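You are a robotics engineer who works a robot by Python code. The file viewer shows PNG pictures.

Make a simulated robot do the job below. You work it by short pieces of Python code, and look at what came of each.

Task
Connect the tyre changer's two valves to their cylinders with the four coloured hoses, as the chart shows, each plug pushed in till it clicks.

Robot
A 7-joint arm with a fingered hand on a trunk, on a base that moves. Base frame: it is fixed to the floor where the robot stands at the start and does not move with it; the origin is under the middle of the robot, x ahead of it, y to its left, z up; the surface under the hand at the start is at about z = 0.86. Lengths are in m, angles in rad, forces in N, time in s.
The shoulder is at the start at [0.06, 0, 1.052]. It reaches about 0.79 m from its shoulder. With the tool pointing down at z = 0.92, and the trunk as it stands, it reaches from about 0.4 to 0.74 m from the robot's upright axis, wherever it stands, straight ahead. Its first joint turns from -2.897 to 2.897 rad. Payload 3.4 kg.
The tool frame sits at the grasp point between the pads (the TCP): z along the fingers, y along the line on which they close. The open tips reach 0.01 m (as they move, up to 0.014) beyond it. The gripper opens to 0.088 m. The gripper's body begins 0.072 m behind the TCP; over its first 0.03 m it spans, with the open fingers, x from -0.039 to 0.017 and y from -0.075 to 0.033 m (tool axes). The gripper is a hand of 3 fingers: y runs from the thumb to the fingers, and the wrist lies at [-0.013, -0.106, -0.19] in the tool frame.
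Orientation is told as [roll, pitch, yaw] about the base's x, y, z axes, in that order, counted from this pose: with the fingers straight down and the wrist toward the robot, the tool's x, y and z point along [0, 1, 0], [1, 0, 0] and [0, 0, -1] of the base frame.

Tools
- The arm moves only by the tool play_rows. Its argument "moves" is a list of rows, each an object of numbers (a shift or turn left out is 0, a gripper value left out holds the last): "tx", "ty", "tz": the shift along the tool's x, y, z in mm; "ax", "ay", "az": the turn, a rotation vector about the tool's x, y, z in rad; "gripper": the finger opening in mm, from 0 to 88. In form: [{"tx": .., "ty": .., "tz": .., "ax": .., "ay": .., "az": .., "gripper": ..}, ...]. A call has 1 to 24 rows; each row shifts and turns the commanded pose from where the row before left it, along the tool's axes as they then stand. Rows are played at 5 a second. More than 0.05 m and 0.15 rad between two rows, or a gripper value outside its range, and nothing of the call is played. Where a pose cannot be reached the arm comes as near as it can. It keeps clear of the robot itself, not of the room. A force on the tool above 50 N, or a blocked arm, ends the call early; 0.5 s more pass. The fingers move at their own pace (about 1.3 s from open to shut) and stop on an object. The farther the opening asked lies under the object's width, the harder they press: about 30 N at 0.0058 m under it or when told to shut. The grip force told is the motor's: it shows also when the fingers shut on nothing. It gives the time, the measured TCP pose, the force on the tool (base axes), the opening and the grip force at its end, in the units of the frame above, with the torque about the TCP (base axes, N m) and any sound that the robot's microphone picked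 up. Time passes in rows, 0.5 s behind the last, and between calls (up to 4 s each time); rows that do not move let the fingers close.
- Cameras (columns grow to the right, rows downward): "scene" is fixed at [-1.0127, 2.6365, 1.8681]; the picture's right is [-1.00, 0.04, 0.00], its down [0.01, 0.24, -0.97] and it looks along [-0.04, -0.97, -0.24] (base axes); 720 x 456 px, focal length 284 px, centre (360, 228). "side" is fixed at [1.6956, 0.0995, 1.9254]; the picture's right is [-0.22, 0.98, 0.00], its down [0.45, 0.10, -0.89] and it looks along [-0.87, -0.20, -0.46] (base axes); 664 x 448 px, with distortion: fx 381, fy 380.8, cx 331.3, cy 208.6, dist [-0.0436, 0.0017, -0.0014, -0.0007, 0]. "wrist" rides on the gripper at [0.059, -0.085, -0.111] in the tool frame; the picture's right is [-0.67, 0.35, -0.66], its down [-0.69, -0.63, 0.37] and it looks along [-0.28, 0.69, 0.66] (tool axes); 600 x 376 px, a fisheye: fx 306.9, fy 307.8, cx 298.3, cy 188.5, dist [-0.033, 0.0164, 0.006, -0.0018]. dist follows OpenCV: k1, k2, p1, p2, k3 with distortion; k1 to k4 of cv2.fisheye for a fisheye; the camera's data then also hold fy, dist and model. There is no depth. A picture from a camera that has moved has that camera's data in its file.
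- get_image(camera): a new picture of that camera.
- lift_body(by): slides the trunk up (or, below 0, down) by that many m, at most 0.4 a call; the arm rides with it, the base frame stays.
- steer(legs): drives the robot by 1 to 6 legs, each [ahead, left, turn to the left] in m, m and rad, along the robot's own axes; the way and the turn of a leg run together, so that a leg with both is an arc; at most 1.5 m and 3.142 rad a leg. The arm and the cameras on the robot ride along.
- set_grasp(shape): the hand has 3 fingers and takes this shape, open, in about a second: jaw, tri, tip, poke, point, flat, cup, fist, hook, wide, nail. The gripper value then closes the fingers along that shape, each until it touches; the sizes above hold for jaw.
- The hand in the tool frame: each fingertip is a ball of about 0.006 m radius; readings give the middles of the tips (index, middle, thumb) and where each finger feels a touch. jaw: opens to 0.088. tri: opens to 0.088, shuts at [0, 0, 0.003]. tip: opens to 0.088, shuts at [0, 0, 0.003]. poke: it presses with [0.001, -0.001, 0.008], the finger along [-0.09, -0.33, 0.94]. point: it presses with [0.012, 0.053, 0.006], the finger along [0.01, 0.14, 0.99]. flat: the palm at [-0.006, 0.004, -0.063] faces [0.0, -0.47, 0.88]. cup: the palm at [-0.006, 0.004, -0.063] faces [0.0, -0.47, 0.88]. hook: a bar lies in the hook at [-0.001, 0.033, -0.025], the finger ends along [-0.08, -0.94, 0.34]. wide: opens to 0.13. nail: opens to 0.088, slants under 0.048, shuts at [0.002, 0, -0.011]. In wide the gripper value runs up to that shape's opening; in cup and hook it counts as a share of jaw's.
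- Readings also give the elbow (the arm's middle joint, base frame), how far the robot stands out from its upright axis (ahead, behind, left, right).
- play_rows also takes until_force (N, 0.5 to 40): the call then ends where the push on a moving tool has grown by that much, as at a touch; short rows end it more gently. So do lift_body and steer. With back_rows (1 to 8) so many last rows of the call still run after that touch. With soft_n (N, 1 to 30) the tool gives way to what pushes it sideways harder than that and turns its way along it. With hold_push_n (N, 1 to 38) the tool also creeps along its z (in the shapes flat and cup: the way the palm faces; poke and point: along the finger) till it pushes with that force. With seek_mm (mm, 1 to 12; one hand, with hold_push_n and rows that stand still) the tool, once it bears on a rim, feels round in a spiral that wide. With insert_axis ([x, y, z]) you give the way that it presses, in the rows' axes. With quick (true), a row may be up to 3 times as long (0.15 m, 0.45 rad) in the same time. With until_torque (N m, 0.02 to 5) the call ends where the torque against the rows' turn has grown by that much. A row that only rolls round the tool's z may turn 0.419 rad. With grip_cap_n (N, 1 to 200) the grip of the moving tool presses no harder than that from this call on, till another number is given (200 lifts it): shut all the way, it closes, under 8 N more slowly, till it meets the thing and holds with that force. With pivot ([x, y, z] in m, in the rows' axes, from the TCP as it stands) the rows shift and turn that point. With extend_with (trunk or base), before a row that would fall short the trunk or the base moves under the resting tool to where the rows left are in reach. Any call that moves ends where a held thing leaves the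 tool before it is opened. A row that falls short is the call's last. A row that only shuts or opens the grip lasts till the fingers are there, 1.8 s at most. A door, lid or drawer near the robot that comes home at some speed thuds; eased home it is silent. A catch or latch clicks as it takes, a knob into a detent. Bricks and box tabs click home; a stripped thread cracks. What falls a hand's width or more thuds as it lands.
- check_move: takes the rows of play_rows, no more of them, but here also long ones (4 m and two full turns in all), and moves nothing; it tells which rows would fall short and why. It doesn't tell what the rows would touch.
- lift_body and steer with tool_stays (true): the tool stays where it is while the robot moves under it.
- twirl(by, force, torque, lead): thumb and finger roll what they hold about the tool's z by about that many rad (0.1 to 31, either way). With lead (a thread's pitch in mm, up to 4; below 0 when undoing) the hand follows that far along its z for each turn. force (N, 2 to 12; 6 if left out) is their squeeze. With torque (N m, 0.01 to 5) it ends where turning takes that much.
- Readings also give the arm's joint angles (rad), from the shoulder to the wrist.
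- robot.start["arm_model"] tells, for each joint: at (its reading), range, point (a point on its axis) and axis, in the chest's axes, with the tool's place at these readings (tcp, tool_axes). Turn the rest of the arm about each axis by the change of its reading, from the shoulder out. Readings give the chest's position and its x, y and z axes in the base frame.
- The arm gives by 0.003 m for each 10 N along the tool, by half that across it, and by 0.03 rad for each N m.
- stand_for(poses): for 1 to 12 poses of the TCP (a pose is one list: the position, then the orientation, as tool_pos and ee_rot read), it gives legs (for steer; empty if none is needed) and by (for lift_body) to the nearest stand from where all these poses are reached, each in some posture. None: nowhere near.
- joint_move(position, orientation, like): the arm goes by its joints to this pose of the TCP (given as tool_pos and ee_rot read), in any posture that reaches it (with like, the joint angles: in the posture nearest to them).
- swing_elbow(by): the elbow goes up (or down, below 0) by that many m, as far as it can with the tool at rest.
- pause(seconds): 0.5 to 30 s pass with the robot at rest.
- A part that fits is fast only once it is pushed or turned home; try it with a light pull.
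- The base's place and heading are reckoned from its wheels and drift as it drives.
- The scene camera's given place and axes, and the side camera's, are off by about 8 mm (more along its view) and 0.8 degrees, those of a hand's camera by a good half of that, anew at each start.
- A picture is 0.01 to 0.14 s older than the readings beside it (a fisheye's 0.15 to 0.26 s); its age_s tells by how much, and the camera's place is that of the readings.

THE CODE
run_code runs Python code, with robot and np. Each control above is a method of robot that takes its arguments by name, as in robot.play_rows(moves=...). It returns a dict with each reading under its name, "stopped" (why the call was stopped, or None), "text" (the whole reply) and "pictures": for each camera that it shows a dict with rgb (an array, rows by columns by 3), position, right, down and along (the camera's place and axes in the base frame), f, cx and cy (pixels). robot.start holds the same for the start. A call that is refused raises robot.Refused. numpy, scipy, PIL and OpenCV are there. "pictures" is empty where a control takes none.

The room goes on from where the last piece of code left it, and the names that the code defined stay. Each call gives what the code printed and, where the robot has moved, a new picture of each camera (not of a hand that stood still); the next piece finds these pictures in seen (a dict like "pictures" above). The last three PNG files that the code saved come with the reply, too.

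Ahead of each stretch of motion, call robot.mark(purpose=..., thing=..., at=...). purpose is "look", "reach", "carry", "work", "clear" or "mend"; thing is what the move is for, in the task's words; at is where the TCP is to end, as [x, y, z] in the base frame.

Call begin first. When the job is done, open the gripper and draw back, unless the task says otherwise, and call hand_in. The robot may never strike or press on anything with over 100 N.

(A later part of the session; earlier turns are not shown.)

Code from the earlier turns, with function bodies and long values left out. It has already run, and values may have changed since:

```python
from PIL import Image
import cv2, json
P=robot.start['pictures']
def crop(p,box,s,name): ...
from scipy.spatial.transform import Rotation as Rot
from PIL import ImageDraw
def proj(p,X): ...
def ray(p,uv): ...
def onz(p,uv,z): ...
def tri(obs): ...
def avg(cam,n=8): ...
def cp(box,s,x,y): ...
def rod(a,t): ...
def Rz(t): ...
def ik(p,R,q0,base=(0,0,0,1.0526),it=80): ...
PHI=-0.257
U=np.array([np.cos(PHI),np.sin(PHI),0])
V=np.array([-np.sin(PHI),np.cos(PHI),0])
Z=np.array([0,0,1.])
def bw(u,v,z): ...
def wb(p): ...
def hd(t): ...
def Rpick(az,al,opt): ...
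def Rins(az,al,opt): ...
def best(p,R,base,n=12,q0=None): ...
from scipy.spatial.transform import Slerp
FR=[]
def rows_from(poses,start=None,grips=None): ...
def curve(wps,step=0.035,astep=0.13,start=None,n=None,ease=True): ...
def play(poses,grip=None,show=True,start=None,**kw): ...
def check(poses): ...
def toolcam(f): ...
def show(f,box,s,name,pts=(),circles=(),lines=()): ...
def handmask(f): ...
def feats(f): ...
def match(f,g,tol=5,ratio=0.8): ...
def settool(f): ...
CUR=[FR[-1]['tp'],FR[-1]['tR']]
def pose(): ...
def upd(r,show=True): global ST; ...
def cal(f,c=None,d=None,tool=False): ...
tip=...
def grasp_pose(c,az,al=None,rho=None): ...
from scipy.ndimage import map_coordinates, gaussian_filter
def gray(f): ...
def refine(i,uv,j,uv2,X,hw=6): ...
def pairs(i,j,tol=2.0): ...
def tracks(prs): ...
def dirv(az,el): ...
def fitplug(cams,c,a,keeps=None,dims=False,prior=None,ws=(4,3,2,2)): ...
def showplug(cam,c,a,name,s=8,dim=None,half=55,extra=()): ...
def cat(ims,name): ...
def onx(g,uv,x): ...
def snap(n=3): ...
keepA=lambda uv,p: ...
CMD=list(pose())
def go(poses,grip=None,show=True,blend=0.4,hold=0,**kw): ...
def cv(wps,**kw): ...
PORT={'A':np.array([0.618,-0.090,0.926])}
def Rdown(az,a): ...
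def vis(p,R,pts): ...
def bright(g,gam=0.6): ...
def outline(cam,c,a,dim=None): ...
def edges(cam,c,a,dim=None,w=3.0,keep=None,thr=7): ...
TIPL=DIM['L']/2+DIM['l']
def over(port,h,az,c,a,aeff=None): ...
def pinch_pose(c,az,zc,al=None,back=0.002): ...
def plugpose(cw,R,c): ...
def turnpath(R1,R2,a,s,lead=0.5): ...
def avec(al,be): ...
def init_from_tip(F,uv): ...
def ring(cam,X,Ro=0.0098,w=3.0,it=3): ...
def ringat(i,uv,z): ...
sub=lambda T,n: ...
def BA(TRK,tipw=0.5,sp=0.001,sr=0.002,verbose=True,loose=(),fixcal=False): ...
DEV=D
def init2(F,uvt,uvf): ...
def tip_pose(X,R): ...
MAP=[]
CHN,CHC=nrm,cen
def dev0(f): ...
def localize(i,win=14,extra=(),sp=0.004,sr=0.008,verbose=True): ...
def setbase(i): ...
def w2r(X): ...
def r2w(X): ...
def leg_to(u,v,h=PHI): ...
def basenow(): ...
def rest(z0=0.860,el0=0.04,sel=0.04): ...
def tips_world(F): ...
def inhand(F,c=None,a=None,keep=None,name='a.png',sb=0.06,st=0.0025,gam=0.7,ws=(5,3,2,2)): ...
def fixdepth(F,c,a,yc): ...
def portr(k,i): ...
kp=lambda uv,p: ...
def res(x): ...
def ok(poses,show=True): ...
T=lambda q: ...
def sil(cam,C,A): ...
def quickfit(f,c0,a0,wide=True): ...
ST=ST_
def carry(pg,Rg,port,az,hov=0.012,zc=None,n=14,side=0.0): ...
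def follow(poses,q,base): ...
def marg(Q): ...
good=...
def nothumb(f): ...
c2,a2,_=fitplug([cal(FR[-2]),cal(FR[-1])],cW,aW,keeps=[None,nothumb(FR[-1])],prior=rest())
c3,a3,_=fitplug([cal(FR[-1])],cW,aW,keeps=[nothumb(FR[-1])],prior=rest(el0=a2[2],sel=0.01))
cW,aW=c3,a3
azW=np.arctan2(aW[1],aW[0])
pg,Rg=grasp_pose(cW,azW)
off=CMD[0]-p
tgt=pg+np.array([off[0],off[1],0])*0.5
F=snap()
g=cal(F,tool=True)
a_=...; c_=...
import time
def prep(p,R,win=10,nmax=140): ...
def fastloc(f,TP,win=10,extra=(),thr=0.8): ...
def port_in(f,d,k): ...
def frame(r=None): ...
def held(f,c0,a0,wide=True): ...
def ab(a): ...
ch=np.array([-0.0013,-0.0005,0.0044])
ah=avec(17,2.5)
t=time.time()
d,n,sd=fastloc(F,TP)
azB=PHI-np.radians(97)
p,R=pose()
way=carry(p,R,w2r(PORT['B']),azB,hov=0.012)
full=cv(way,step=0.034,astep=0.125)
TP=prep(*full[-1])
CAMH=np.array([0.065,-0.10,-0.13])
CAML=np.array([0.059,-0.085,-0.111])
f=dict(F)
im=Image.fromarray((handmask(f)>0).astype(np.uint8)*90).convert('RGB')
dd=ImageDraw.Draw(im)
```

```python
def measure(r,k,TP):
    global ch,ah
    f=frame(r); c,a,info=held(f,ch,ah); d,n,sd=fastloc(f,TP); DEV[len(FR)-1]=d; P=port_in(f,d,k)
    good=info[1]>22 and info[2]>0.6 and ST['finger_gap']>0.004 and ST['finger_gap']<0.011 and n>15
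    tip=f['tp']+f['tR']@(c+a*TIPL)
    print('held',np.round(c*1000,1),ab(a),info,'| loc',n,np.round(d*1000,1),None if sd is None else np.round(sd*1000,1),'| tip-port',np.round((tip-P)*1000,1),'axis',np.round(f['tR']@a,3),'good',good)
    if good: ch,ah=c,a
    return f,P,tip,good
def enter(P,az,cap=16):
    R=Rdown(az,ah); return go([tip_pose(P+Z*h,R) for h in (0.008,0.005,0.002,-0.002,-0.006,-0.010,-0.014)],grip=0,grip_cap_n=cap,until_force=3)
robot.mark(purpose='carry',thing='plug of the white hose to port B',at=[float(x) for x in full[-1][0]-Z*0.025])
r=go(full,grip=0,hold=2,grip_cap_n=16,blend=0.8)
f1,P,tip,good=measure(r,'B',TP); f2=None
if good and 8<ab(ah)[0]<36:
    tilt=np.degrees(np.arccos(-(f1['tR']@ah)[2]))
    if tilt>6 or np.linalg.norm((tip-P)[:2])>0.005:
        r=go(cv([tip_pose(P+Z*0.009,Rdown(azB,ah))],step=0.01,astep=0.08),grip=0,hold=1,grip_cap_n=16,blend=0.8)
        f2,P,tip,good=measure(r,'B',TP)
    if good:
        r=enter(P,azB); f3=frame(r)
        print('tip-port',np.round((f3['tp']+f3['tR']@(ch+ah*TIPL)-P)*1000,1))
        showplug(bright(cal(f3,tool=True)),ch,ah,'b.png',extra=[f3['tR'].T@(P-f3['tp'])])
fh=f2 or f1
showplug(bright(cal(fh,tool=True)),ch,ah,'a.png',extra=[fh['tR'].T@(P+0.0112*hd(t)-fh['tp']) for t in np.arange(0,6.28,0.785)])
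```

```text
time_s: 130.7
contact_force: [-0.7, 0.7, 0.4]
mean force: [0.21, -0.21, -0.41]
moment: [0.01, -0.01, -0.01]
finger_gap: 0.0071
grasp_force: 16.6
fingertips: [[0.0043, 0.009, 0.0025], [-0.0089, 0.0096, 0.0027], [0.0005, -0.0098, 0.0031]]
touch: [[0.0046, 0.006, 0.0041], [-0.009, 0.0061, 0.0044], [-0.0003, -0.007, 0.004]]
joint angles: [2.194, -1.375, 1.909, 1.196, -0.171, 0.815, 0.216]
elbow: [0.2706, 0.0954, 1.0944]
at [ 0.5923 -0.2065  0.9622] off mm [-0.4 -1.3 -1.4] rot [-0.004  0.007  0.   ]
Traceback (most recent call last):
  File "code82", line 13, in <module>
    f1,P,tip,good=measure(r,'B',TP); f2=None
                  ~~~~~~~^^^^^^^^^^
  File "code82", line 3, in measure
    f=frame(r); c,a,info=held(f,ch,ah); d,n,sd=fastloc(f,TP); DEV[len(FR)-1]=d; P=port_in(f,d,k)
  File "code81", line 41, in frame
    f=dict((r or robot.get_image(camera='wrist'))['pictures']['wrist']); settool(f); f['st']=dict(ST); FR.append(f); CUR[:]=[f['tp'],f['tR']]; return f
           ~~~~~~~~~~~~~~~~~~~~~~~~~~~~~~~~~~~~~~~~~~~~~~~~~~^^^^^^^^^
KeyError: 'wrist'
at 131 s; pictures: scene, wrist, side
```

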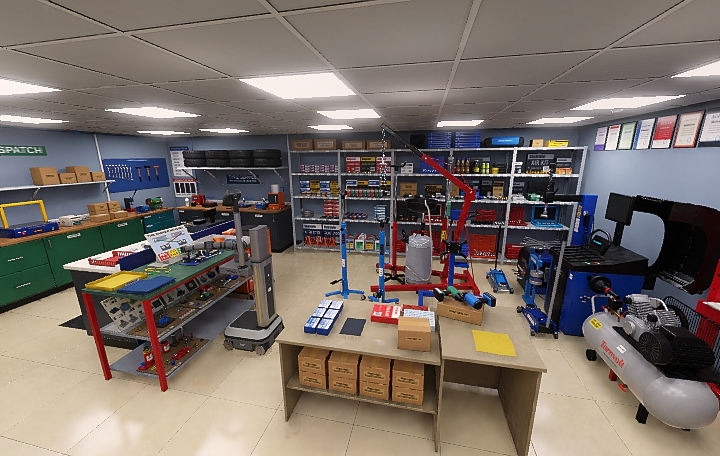

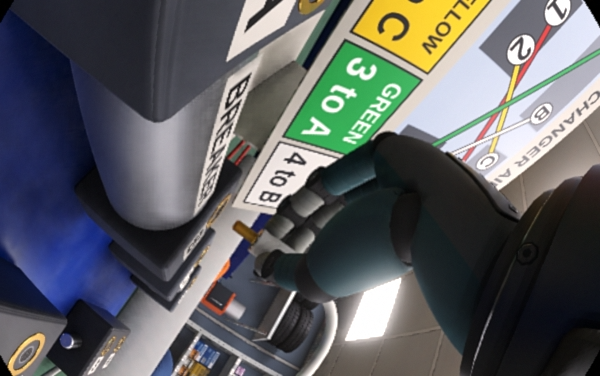

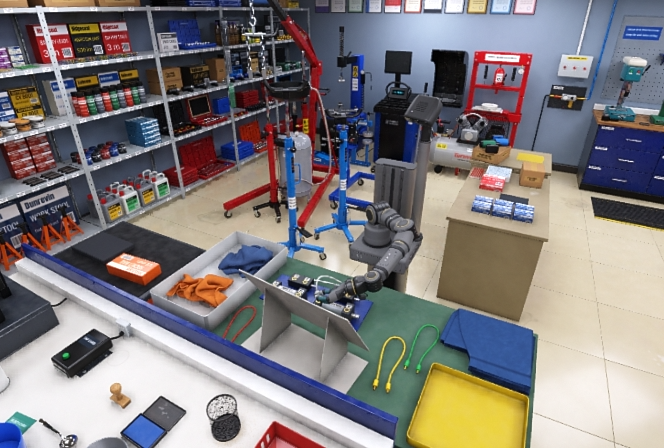

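```python
def frame(r=None):
    f=dict(robot.get_image(camera='wrist')['pictures']['wrist']); settool(f); f['st']=dict(ST); FR.append(f); CUR[:]=[f['tp'],f['tR']]; return f
f1,P,tip,good=measure(None,'B',TP); f2=None
if good and 8<ab(ah)[0]<36:
    tilt=np.degrees(np.arccos(-(f1['tR']@ah)[2]))
    if tilt>6 or np.linalg.norm((tip-P)[:2])>0.005:
        r=go(cv([tip_pose(P+Z*0.009,Rdown(azB,ah))],step=0.01,astep=0.08),grip=0,hold=1,grip_cap_n=16,blend=0.8)
        f2,P,tip,good=measure(r,'B',TP)
    if good:
        r=enter(P,azB); f3=frame(r)
        print('tip-port',np.round((f3['tp']+f3['tR']@(ch+ah*TIPL)-P)*1000,1))
        showplug(bright(cal(f3,tool=True)),ch,ah,'b.png',extra=[f3['tR'].T@(P-f3['tp'])])
fh=f2 or f1
showplug(bright(cal(fh,tool=True)),ch,ah,'a.png',extra=[fh['tR'].T@(P+0.0112*hd(t)-fh['tp']) for t in np.arange(0,6.28,0.785)])
```

```text
fit n [36] rms px 0.35 sd mm/mrad [ 0.2  0.2  0.4 16.6 27.7]
held [-2.8 -0.3  8.3] [13.4  2.5] (array([-2. , -0.3,  3.8]), 29.2, 1.0, array([-0. ,  0.2, -0.4])) | loc 224 [0.5 1.2 0.1 0.1 1.1 4.2] [0.1 0.2 0.1 0.7 0.7 1. ] | tip-port [-0.7 -4.1 11.2] axis [ 0.015  0.056 -0.998] good True
time_s: 133.7
contact_force: [-0.7, -0.5, -0.4]
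moment: [0.01, -0.02, 0.01]
finger_gap: 0.0002
grasp_force: 11.4
fingertips: [[0.0055, 0.0057, 0.0044], [-0.0093, 0.0041, 0.0046], [0.0, -0.0042, 0.0032]]
joint angles: [2.208, -1.384, 1.977, 1.166, -0.309, 0.859, 0.309]
elbow: [0.2719, 0.0948, 1.0863]
stopped in row 6: the held thing left the tool; the commanded pose is now the measured one
at [ 0.5937 -0.2013  0.9511] off mm [ 0.3 -0.3 14.3] rot [ 0.001 -0.003 -0.001]
tip-port [ 0.4 -0.3  0.4]
at 134 s; pictures: scene, wrist, side, b.png, a.png
```

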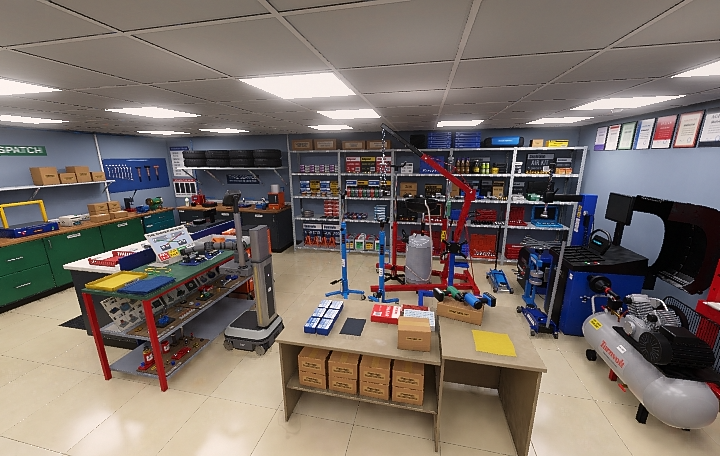

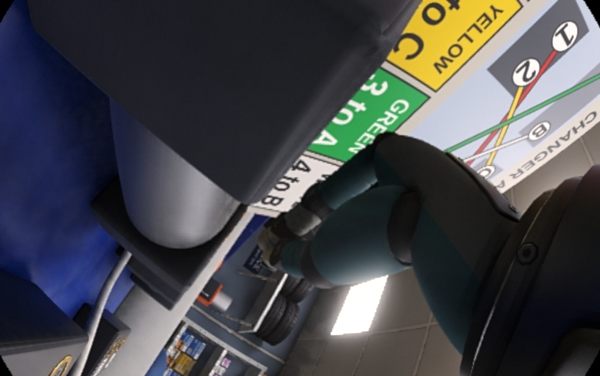

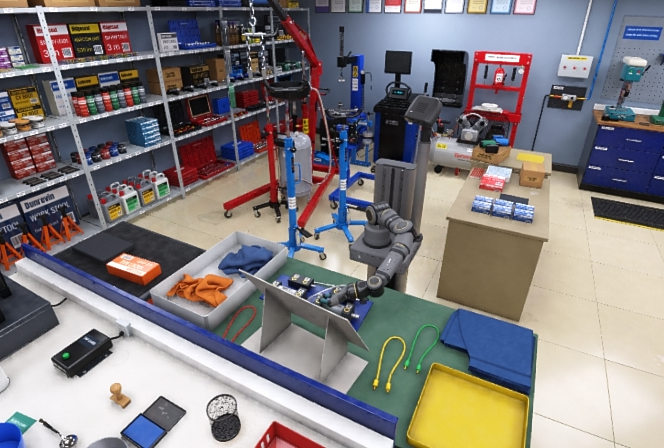

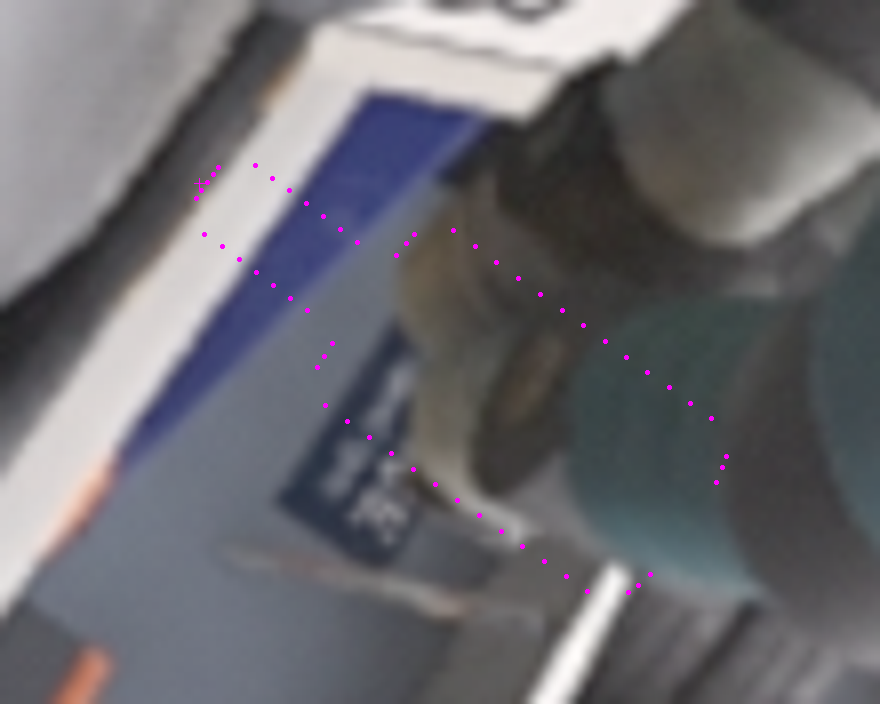

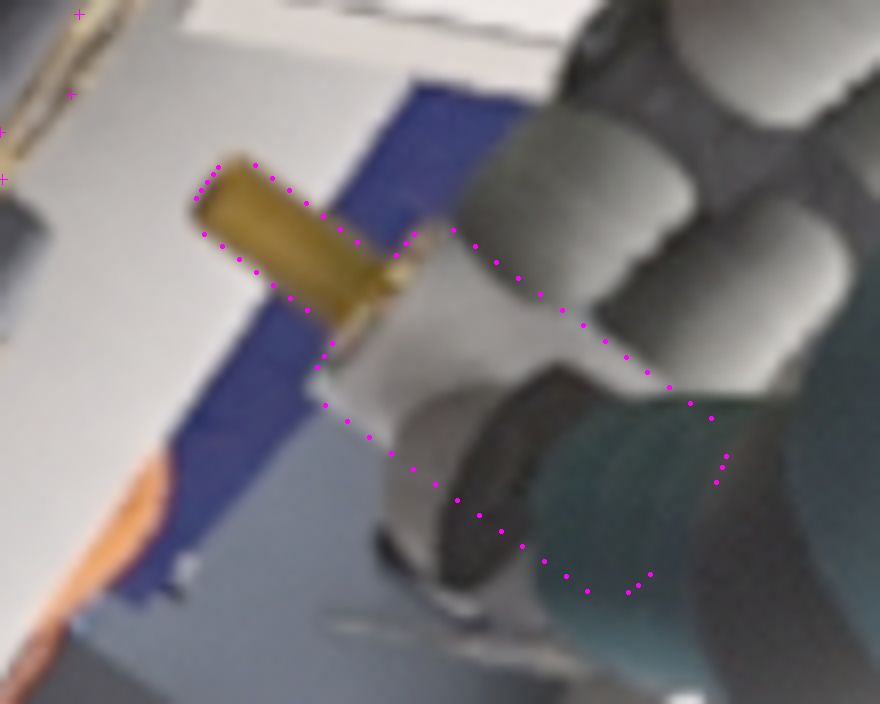

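```python
F=snap(); S=avg('side',8); SC=avg('scene',6)
crop(S,(240,230,440,370),6,'a.png')
crop(bright(F),(0,0,600,376),2,'b.png')
crop(SC,(110,210,270,320),7,'c.png')
```

```text
at 139 s; pictures: a.png, b.png, c.png
```

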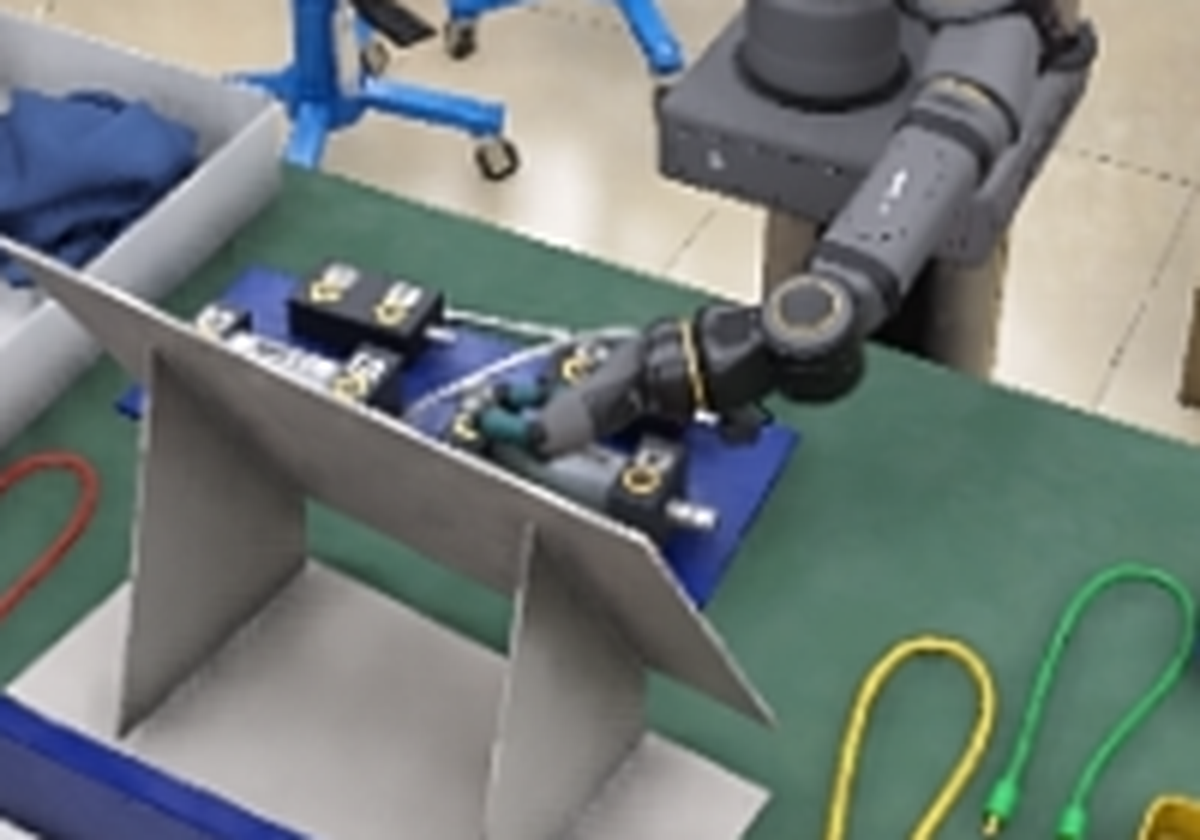

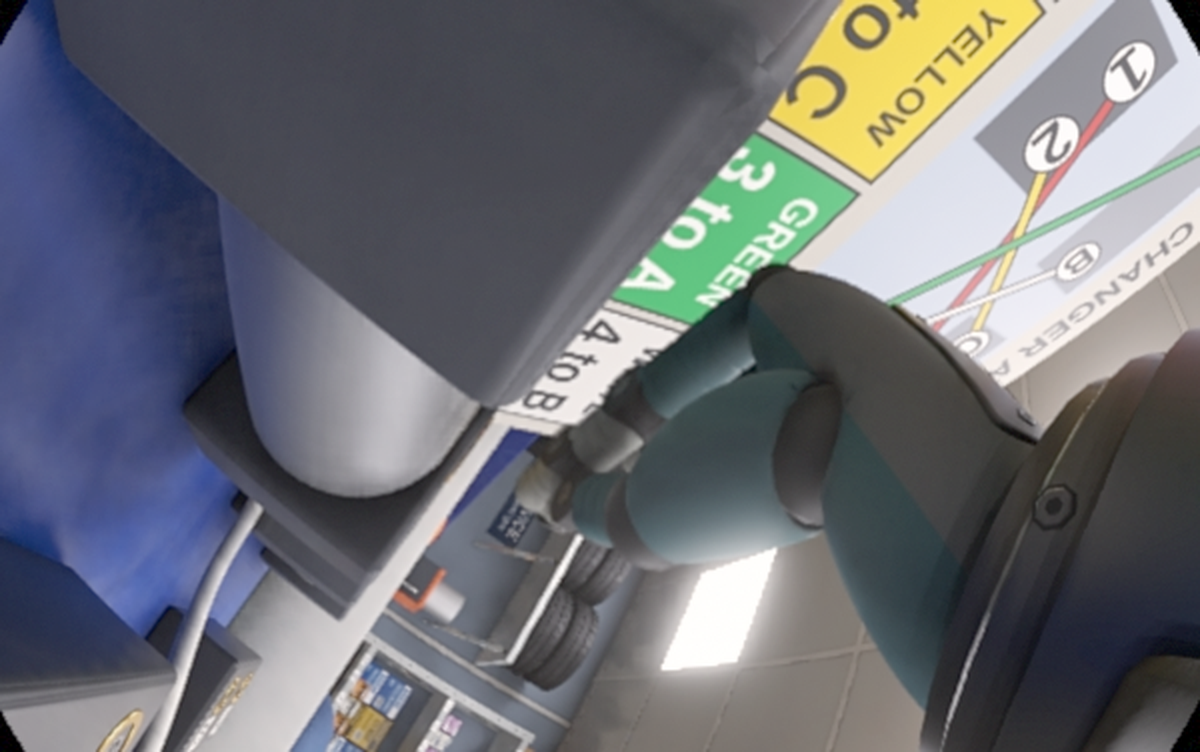

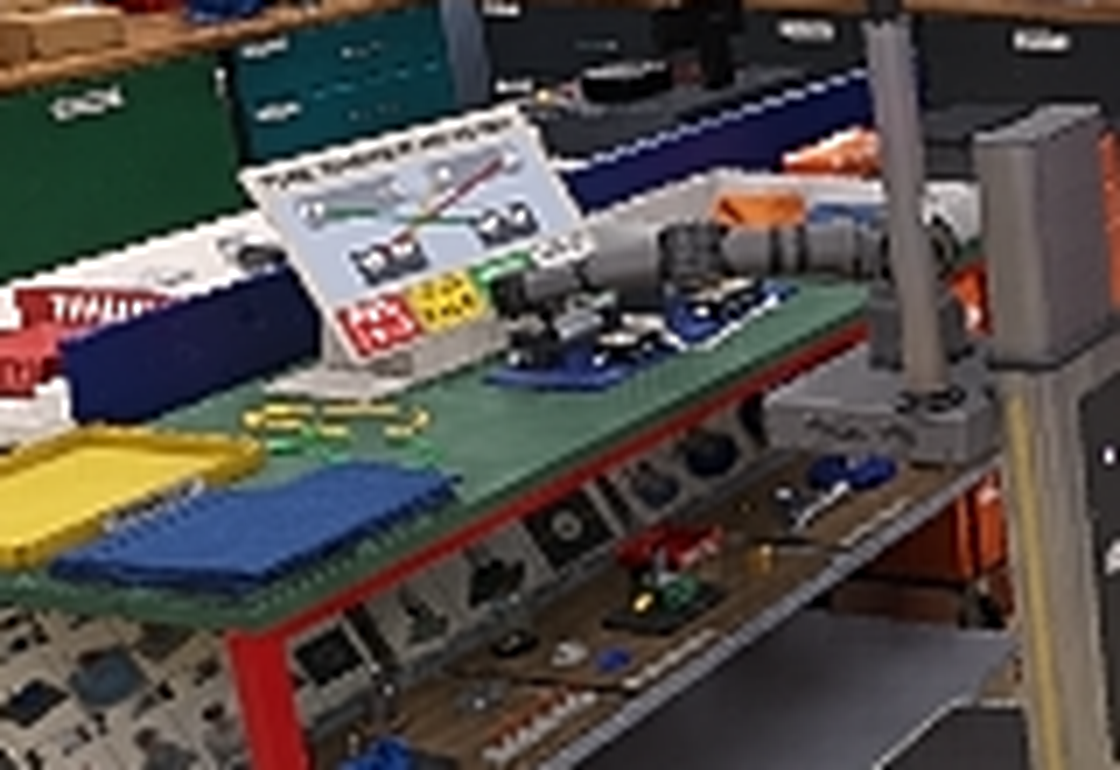

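```python
DEVB=DEV[max(k for k in DEV if k<len(FR)-1)]; print(np.round(DEVB*1000,1))
CMD[:]=list(pose()); p,R=pose()
Rt=Rpick(PHI+np.radians(15),0,2); pt=w2r(bw(0.425,0.02,0.985))
Rm=Slerp([0,1],Rot.from_matrix([R,Rt]))(0.08).as_matrix()
path=cv([(p+Z*0.05+V*0.005,Rm),(pt*0.5+p*0.5+Z*0.035,Slerp([0,1],Rot.from_matrix([R,Rt]))(0.55).as_matrix()),(pt,Rt)],step=0.035,astep=0.125)
print(len(path),ok(path+[(pt-Z*0.11,Rt)]))
for p_,R_ in path: print(np.round(wb(p_),3),np.round(wb(p_+R_@CAMH),3))
if ok(path):
    robot.mark(purpose='mend',thing='white hose',at=[float(x) for x in pt])
    r=go(path,grip=40,hold=1,grip_cap_n=200)
    F=snap(); S=avg('side',6); crop(S,(240,230,440,370),6,'a.png'); crop(bright(F,0.8),(0,0,600,376),2,'b.png')
```

```text
[0.5 1.2 0.1 0.1 1.1 4.2]
16 True
[ 0.626 -0.043  0.968] [0.545 0.112 0.941]
[ 0.626 -0.039  1.   ] [0.554 0.12  0.978]
[ 0.622 -0.035  1.002] [0.563 0.13  0.987]
[ 0.611 -0.032  1.002] [0.565 0.139 0.996]
[ 0.597 -0.028  1.003] [0.563 0.145 1.006]
[ 0.579 -0.024  1.003] [0.557 0.15  1.017]
[ 0.56  -0.02   1.003] [0.549 0.154 1.029]
[ 0.541 -0.016  1.003] [0.541 0.156 1.041]
[ 0.525 -0.012  1.003] [0.534 0.157 1.053]
[ 0.51  -0.008  1.003] [0.527 0.156 1.066]
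[ 0.495 -0.003  1.001] [0.518 0.154 1.077]
[0.48  0.002 0.998] [0.509 0.151 1.087]
[0.464 0.007 0.995] [0.498 0.147 1.096]
[0.449 0.012 0.991] [0.485 0.142 1.104]
[0.433 0.017 0.987] [0.47  0.136 1.112]
[0.426 0.019 0.985] [0.463 0.133 1.115]
time_s: 144.9
contact_force: [-0.6, -0.2, 0.3]
moment: [0.02, 0.01, 0.02]
finger_gap: 0.0393
grasp_force: 0.1
fingertips: [[0.0045, 0.0264, 0.0028], [-0.0104, 0.0261, 0.0031], [-0.0001, -0.0267, 0.0037]]
joint angles: [1.497, -0.806, 1.562, 1.965, 0.195, 1.068, 1.33]
elbow: [0.1187, 0.136, 1.2345]
at [ 0.4169 -0.0906  0.9836] off mm [ 0.2 -1.1 -1.4] rot [0.001 0.    0.002]
at 145 s; pictures: scene, wrist, side, a.png, b.png
```

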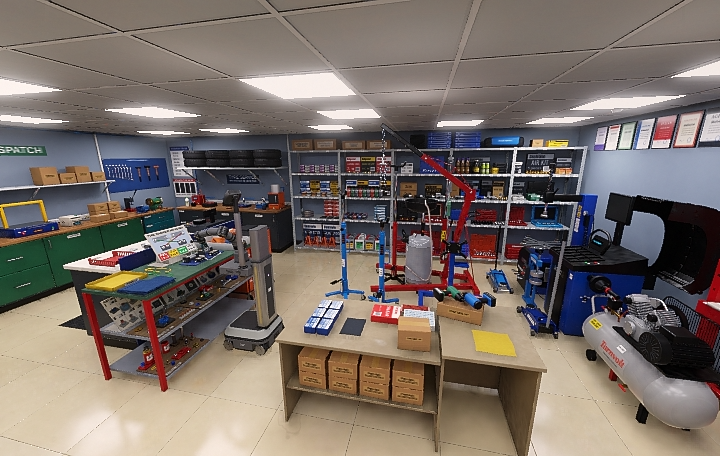

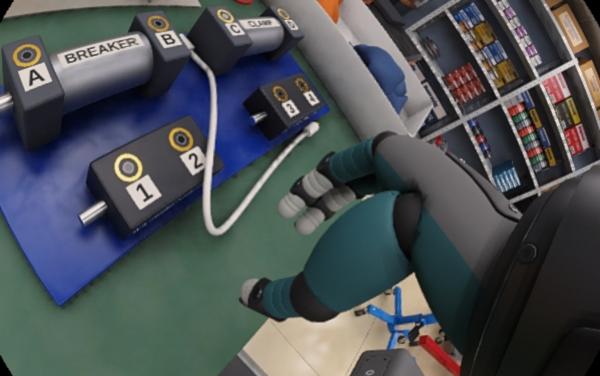

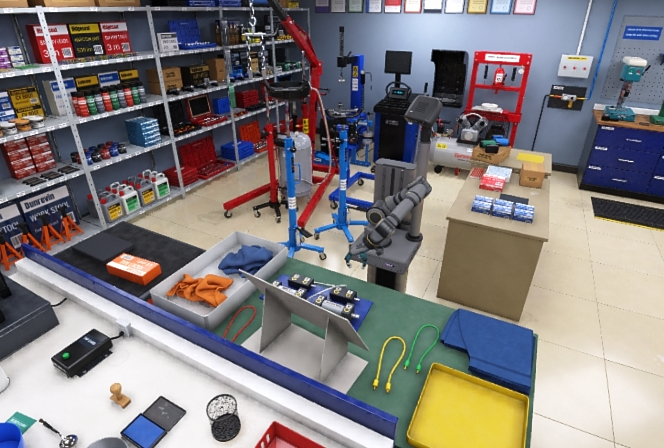

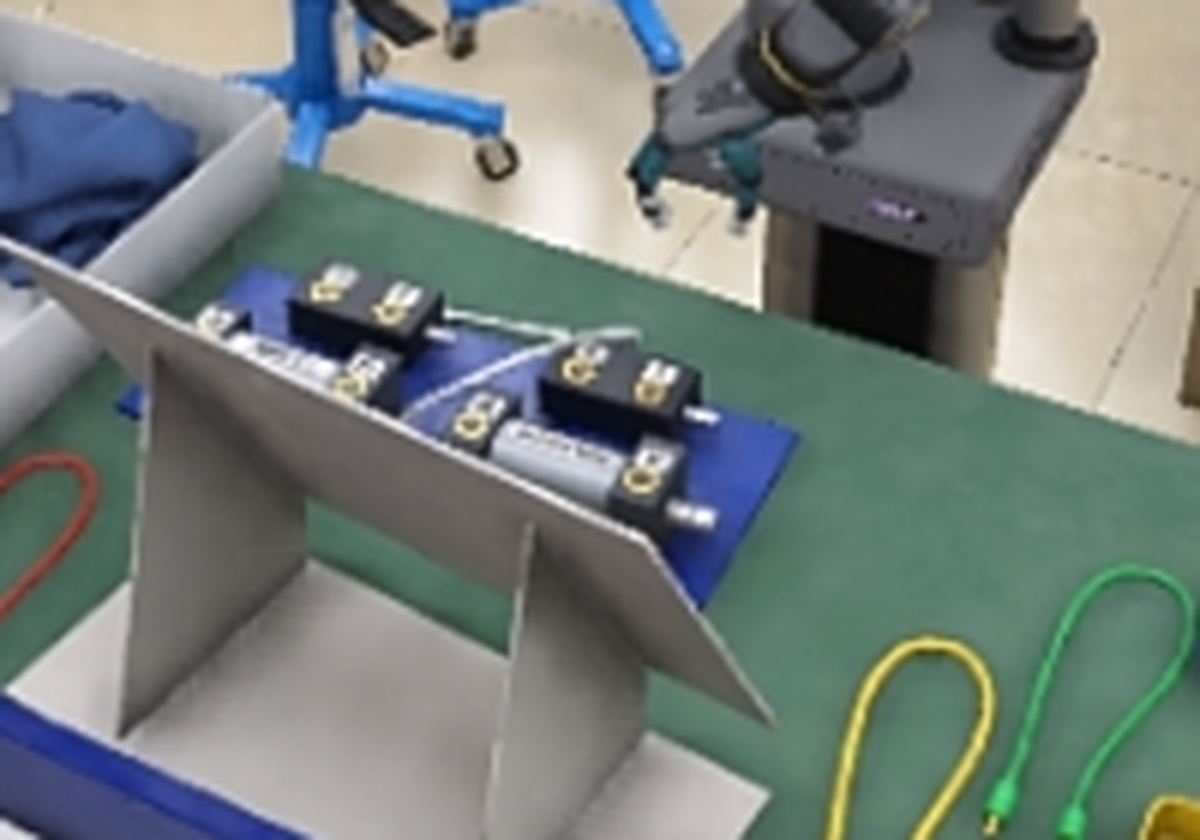

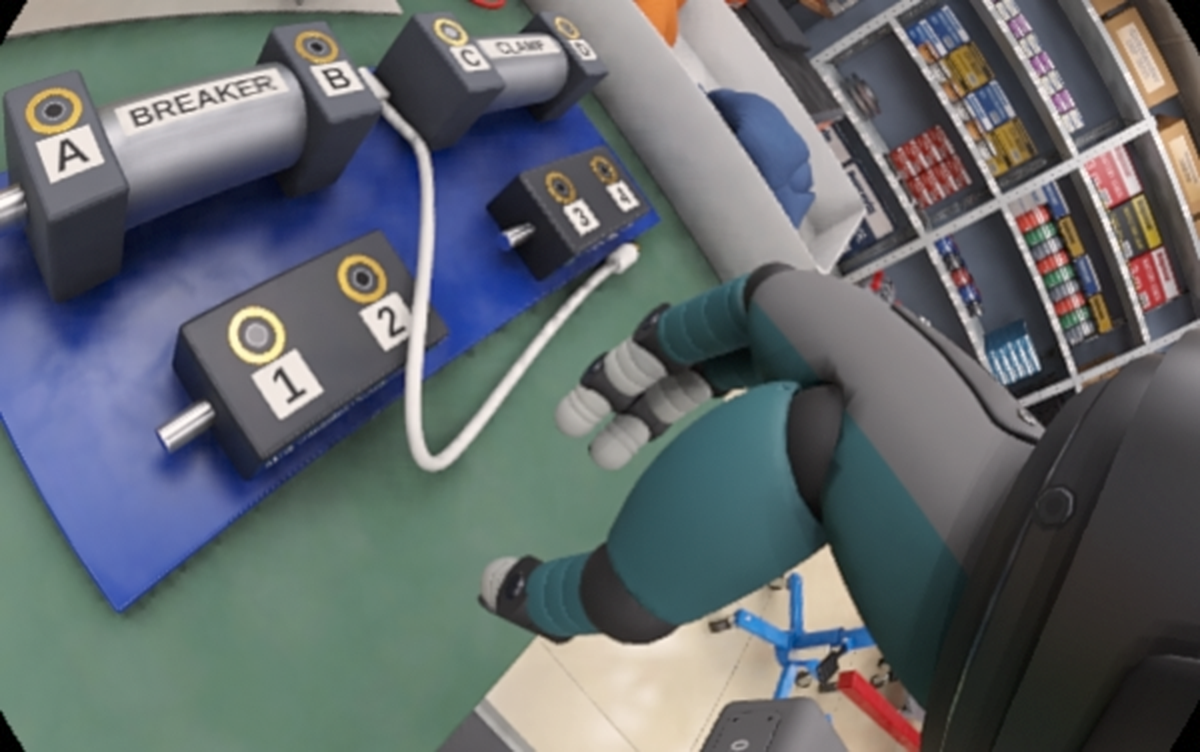

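```python
i=len(FR)-1; g=cal(F,d=dev0(F))
ex=[]
for k in PORT:
    try:
        uv,Ro,n=ring(g,PORT[k],Ro=0.0112); print(k,np.round(uv-proj(g,PORT[k]),2),round(Ro*1000,2),n); ex.append((PORT[k],uv,0.4))
    except Exception as e: print(k,e)
box=(240,230,440,370)
sp={'1':(656,386),'2':(578,366),'3':(392,309),'4':(327,291),'A':(642,479),'B':(470,424),'C':(350,386)}
dS=np.array([cp(box,6,*sp[k])-proj(S,PORT[k]) for k in sp]); print(np.round(dS,1))
S2=dict(S); S2['cx']=S['cx']+dS[:,0].mean(); S2['cy']=S['cy']+dS[:,1].mean(); SOFF=dS.mean(0)
X,e=tri([(g,(216,232)),(S2,cp(box,6,637,332))]); print('apex',wb(X),e)
for z in (0.864,0.88,0.90,0.91): print(z,np.round(wb(onz(g,(216,232),z)),3),np.round(wb(onz(S2,cp(box,6,637,332),z)),3))
print('front plug',wb(onz(g,(311,129),0.867)),'rear plug',wb(onz(g,(186,42),0.874)))
print('over valve',wb(onz(g,(209,165),0.909)),wb(onz(g,(207,185),0.909)))
print('corner',wb(onz(g,(222,166),0.905)),wb(onz(g,(125,230),0.905)),wb(onz(g,(188,115),0.905)),wb(onz(g,(92,163),0.905)))
show(bright(g,0.8),(150,110,330,260),6,'a.png',pts=[X])
```

```text
A [ 0.17 -0.65] 10.99 48
B [-1.75  0.15] 11.2 48
C [-3.41  0.74] 11.96 48
D [-1.74  0.3 ] 11.96 48
1 [-1.72 -1.52] 11.42 48
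2 [-1.72 -1.18] 11.2 48
3 [-2.88 -1.53] 11.84 48
4 [-0.03  1.83] 16.98 35
[[ 1.7 -1.1]
 [ 0.1 -0.8]
 [ 0.7 -0.5]
 [ 0.4 -0.1]
 [ 0.7 -0.5]
 [ 0.8 -0.7]
 [ 2.  -0.4]]
apex [ 0.44293148 -0.01700931  0.88463532] [array([ 1.1, -0.7]), array([0.2, 0.2])]
0.864 [ 0.441 -0.028  0.864] [ 0.419 -0.029  0.864]
0.88 [ 0.443 -0.019  0.88 ] [ 0.437 -0.021  0.88 ]
0.9 [ 0.444 -0.006  0.9  ] [ 0.46 -0.01  0.9 ]
0.91 [ 0.445 -0.     0.91 ] [ 0.471 -0.005  0.91 ]
front plug [ 0.47432244 -0.23791043  0.867     ] rear plug [ 0.63757379 -0.12024329  0.874     ]
over valve [ 0.48928825 -0.02984169  0.909     ] [ 0.47683123 -0.0178791   0.909     ]
corner [ 0.48399709 -0.04337359  0.905     ] [0.48151027 0.05395546 0.905     ] [ 0.53590782 -0.04232632  0.905     ] [0.53168067 0.05040319 0.905     ]
at 145 s; pictures: a.png
```

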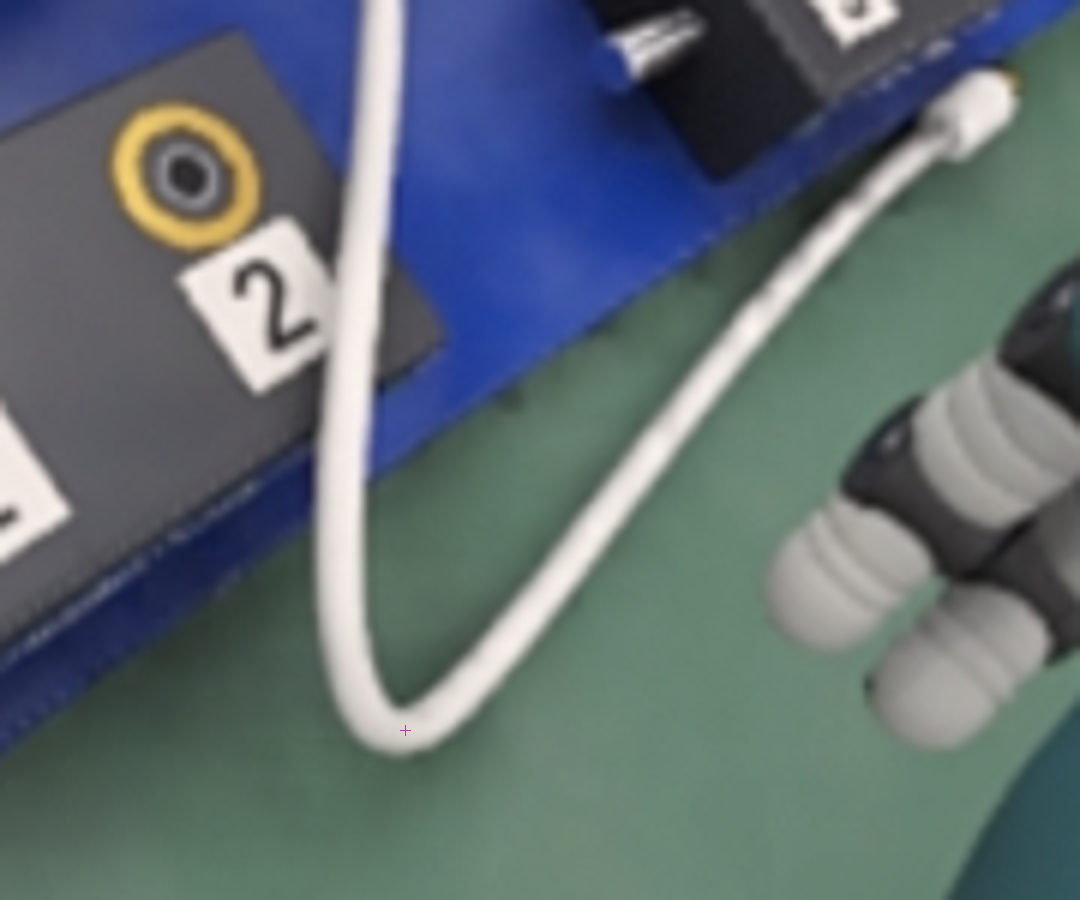

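```python
dd,n,sd=fastloc(F,[(x,np.zeros((15,15),np.float32),None) for x in [PORT['A']]],extra=[e for e,k in zip(ex,PORT) if k in 'AB12CD3']); print(np.round(dd*1000,1),n,sd)
Rc=Rpick(PHI+np.radians(0),0,2); pc=w2r(bw(0.457,-0.008,0.881))
path=cv([(pc+Z*0.045+U*-0.002,Rc),(pc+Z*0.015,Rc)],step=0.025)
Rh=rod(U,np.radians(-20))@Rc
print(Rh[:,2]@V, ok(path+[(pc,Rc),(w2r(bw(0.45,-0.07,1.0)),Rc),(w2r(bw(0.45,-0.08,1.17)),Rc),(w2r(bw(0.48,0.2,1.17)),Rc),(w2r(bw(0.48,0.2,1.1)),Rc),(w2r(bw(0.41,-0.02,0.88)),Rc)]))
robot.mark(purpose='mend',thing='white hose',at=[float(x) for x in pc])
r=go(path+[(pc+Z*0.007,Rc),(pc,Rc)],grip=38,until_force=4) if False else go(path,grip=38,show=False)
r=go([(pc+Z*0.007,Rc),(pc,Rc)],until_force=3)
if not r['stopped']:
    r=upd(robot.play_rows(moves=[{'gripper':0}],grip_cap_n=10))
F=snap(); crop(bright(F,0.8),(100,60,420,330),3,'a.png')
```

```text
[-2.5  1.8  1.6 -1.8 -0.7  3.9] 5 [0.00031075 0.0003948  0.00053513 0.00159578 0.00184475 0.00174992]
would fall short: row 10, 11 (row 10: joint 6 at its end (1 is at the shoulder); short by 0.09 m and 0.0 rad; another posture of the arm reaches the last pose; with extend_with the robot looks for a place from which the rows are in reach)
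-0.3420201433256687 False
at [ 0.4378 -0.1246  0.8952] off mm [-2.5  0.2 -0.8] rot [-0.003 -0.001 -0.   ]
time_s: 147.8
contact_force: [0.1, 0.4, 0.1]
moment: [0.0, -0.01, -0.01]
finger_gap: 0.0383
grasp_force: 0.0
fingertips: [[0.0047, 0.0252, 0.0033], [-0.0098, 0.0251, 0.0031], [0.0001, -0.0261, 0.0025]]
joint angles: [1.874, -1.045, 1.876, 1.834, 0.396, 1.025, 1.511]
elbow: [0.2028, 0.131, 1.1751]
at [ 0.4384 -0.1231  0.8811] off mm [-1.9  1.7  0.1] rot [-0.004 -0.001  0.   ]
time_s: 150.1
tool_pos: [0.4416, -0.1234, 0.8802]
ee_rot: [0.004, -0.001, -1.826]
contact_force: [-0.8, 0.3, 0.7]
mean force: [-0.08, 0.0, 0.18]
moment: [-0.04, 0.02, -0.02]
finger_gap: 0.0
grasp_force: 1.3
fingertips: [[0.0056, 0.0028, 0.0025], [-0.0089, 0.0056, 0.0049], [0.0002, -0.008, 0.0041]]
joint angles: [1.873, -1.045, 1.876, 1.833, 0.394, 1.025, 1.511]
elbow: [0.2028, 0.131, 1.1751]
robot x, y, heading: [-0.0069, -0.0253, -0.26]
chest position: [-0.0073, -0.0265, 1.0531]
at 151 s; pictures: scene, wrist, side, a.png
```

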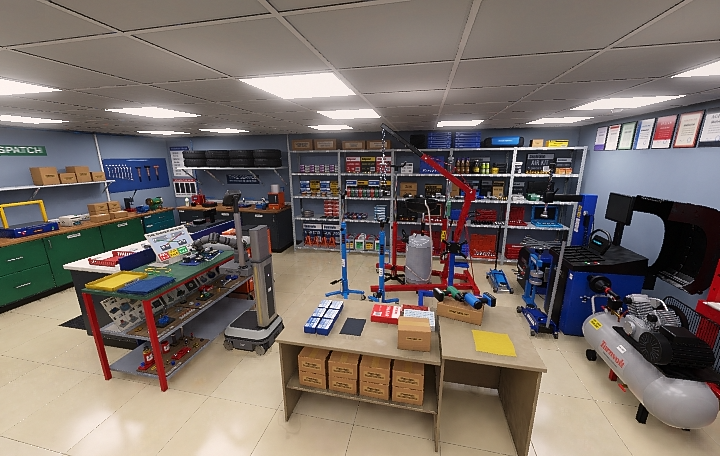

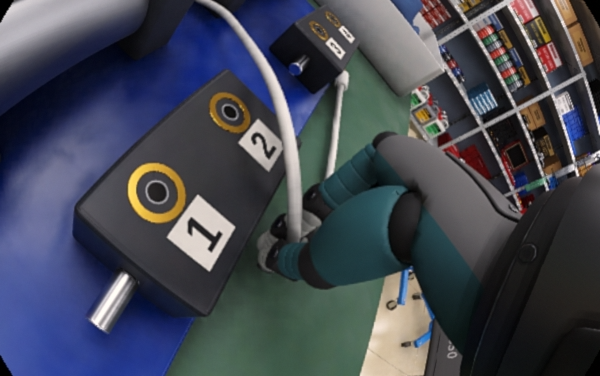

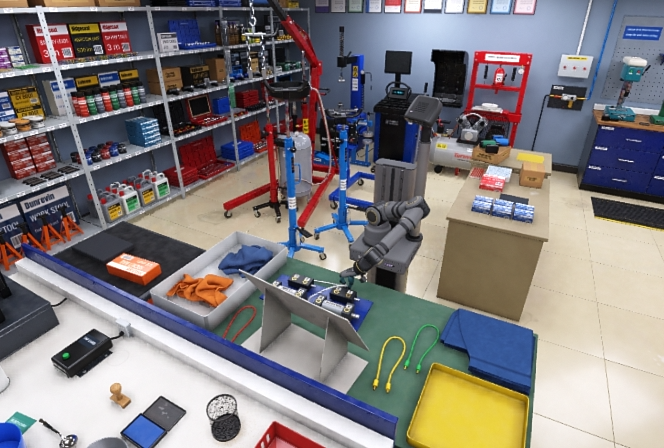

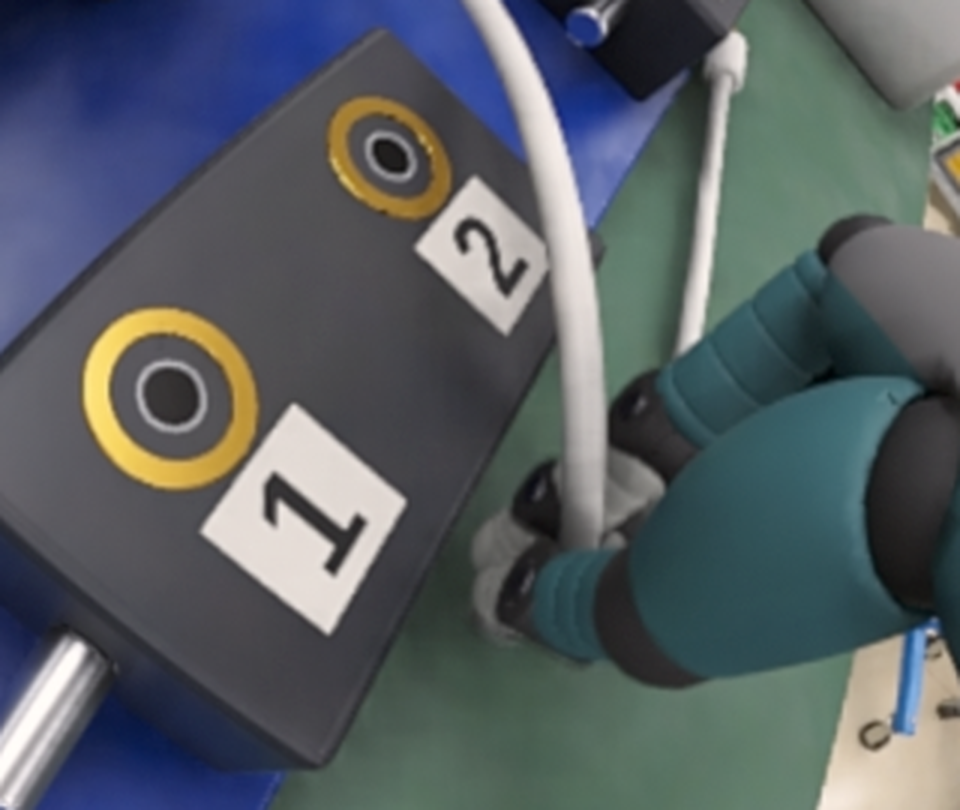

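```python
CMD[:]=list(pose()); B=lambda u,v,z: w2r(bw(u,v,z))
for rl,pt_ in ((25,0),(40,0),(55,0),(30,15),(40,15),(0,30)):
    Rh=rod(V,-np.radians(pt_))@rod(U,np.radians(-rl))@Rc
    S_=lambda s: Slerp([0,1],Rot.from_matrix([Rc,Rh]))(s).as_matrix()
    path=cv([(B(0.455,-0.025,0.95),S_(0.1)),(B(0.455,-0.07,1.06),S_(0.55)),(B(0.455,-0.06,1.16),Rh),(B(0.46,0.05,1.18),Rh),(B(0.485,0.19,1.16),Rh)],step=0.03)
    print(rl,pt_,len(path),ok(path))
```

```text
would fall short: row 17, 18, 19, 20 (row 17: joint 6 at its end (1 is at the shoulder); short by 0.021 m and 0.0 rad; no clear posture reaches the last pose from here; it does with the base 0.071 m ahead and 0.071 to the left; with extend_with the robot looks for a place from which the rows are in reach)
25 0 20 False
would fall short: row 17, 18, 19, 20 (row 17: joint 6 at its end (1 is at the shoulder); short by 0.007 m and 0.017 rad; no clear posture reaches the last pose from here; it does with the base 0.071 m ahead and 0.071 to the left; with extend_with the robot looks for a place from which the rows are in reach)
40 0 20 False
would fall short: row 18, 19, 20 (row 18: joint 6 at its end (1 is at the shoulder); short by 0.017 m and 0.0 rad; no clear posture reaches the last pose from here; it does with the base 0.071 m ahead and 0.071 to the left; it does with the tool turned by [-0.07, -0.297, 0.419] rad about the base axes; with extend_with the robot looks for a place from which the rows are in reach)
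55 0 20 False
would fall short: row 18, 19, 20 (row 18: joint 6 at its end (1 is at the shoulder); short by 0.006 m and 0.0 rad; no clear posture reaches the last pose from here; it does with the base 0.071 m ahead and 0.071 to the left; it does with the tool turned by [0.209, -0.384, 0.279] rad about the base axes; with extend_with the robot looks for a place from which the rows are in reach)
30 15 20 False
would fall short: row 18, 19, 20 (row 18: joint 6 at its end (1 is at the shoulder); short by 0.013 m and 0.0 rad; no clear posture reaches the last pose from here; it does with the base 0.071 m ahead and 0.071 to the left; it does with the tool turned by [0.209, -0.349, 0.314] rad about the base axes; with extend_with the robot looks for a place from which the rows are in reach)
40 15 20 False
0 30 20 True
at 151 s; pictures: scene, wrist, side
```

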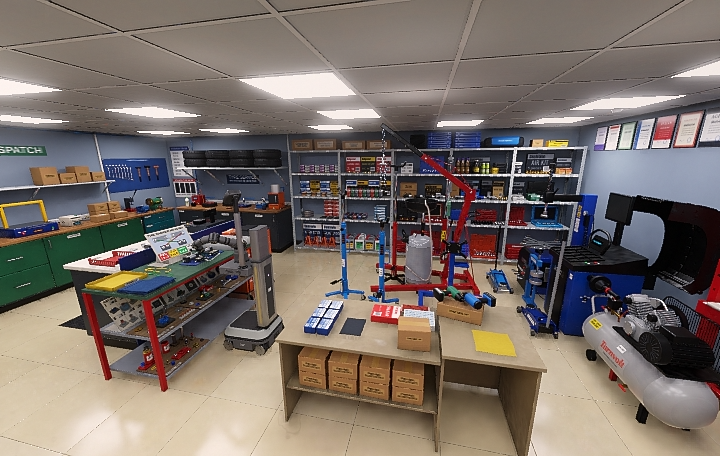

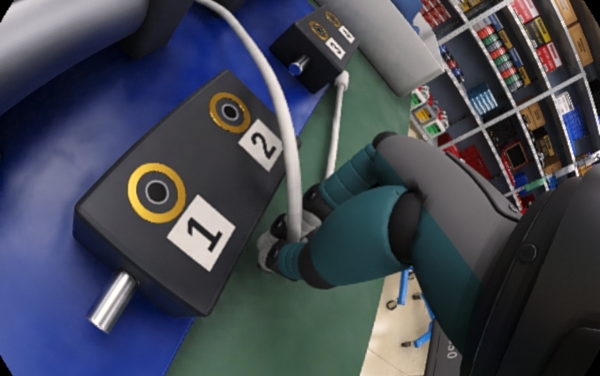

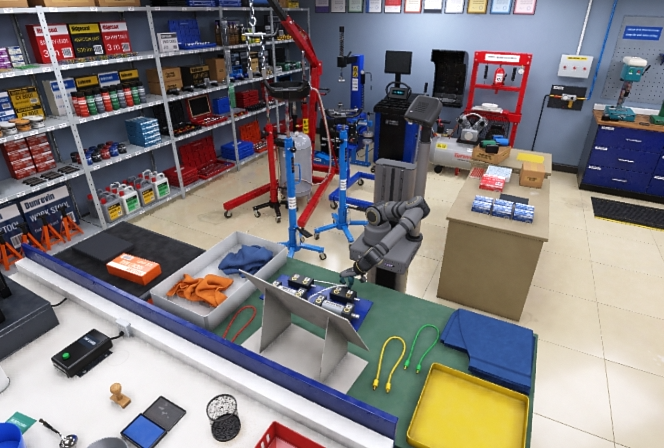

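```python
for pt_ in (18,22,26,30):
    Rh=rod(V,-np.radians(pt_))@Rc; S_=lambda s: Slerp([0,1],Rot.from_matrix([Rc,Rh]))(s).as_matrix()
    w1=[(B(0.452,-0.022,0.95),S_(0.1)),(B(0.452,-0.07,1.06),S_(0.55)),(B(0.452,-0.075,1.17),Rh)]
    if ok(cv(w1+[(B(0.46,0.05,1.18),Rh),(B(0.485,0.19,1.16),Rh)],step=0.03),False): break
print(pt_)
robot.mark(purpose='mend',thing='white hose',at=[float(x) for x in w1[-1][0]])
r=go(cv(w1,step=0.024),hold=2)
F=snap(); S=avg('side',6); crop(S,(240,190,460,370),5,'a.png'); SC=avg('scene',4); crop(SC,(110,190,270,320),6,'b.png')
```

```text
18
time_s: 154.2
contact_force: [-1.4, -0.7, -0.5]
mean force: [-0.02, -0.01, -0.22]
moment: [-0.02, 0.03, 0.02]
finger_gap: 0.0
grasp_force: 9.6
fingertips: [[0.0051, -0.0009, 0.0022], [-0.0086, 0.0017, 0.0027], [-0.0007, -0.0033, 0.0026]]
joint angles: [1.621, -0.707, 1.173, 1.651, 0.164, 1.257, 1.297]
elbow: [0.1307, 0.0986, 1.2588]
at [ 0.4183 -0.1901  1.1687] off mm [ 0.1 -1.8 -1.3] rot [ 0.005  0.002 -0.001]
at 157 s; pictures: scene, wrist, side, a.png, b.png
```

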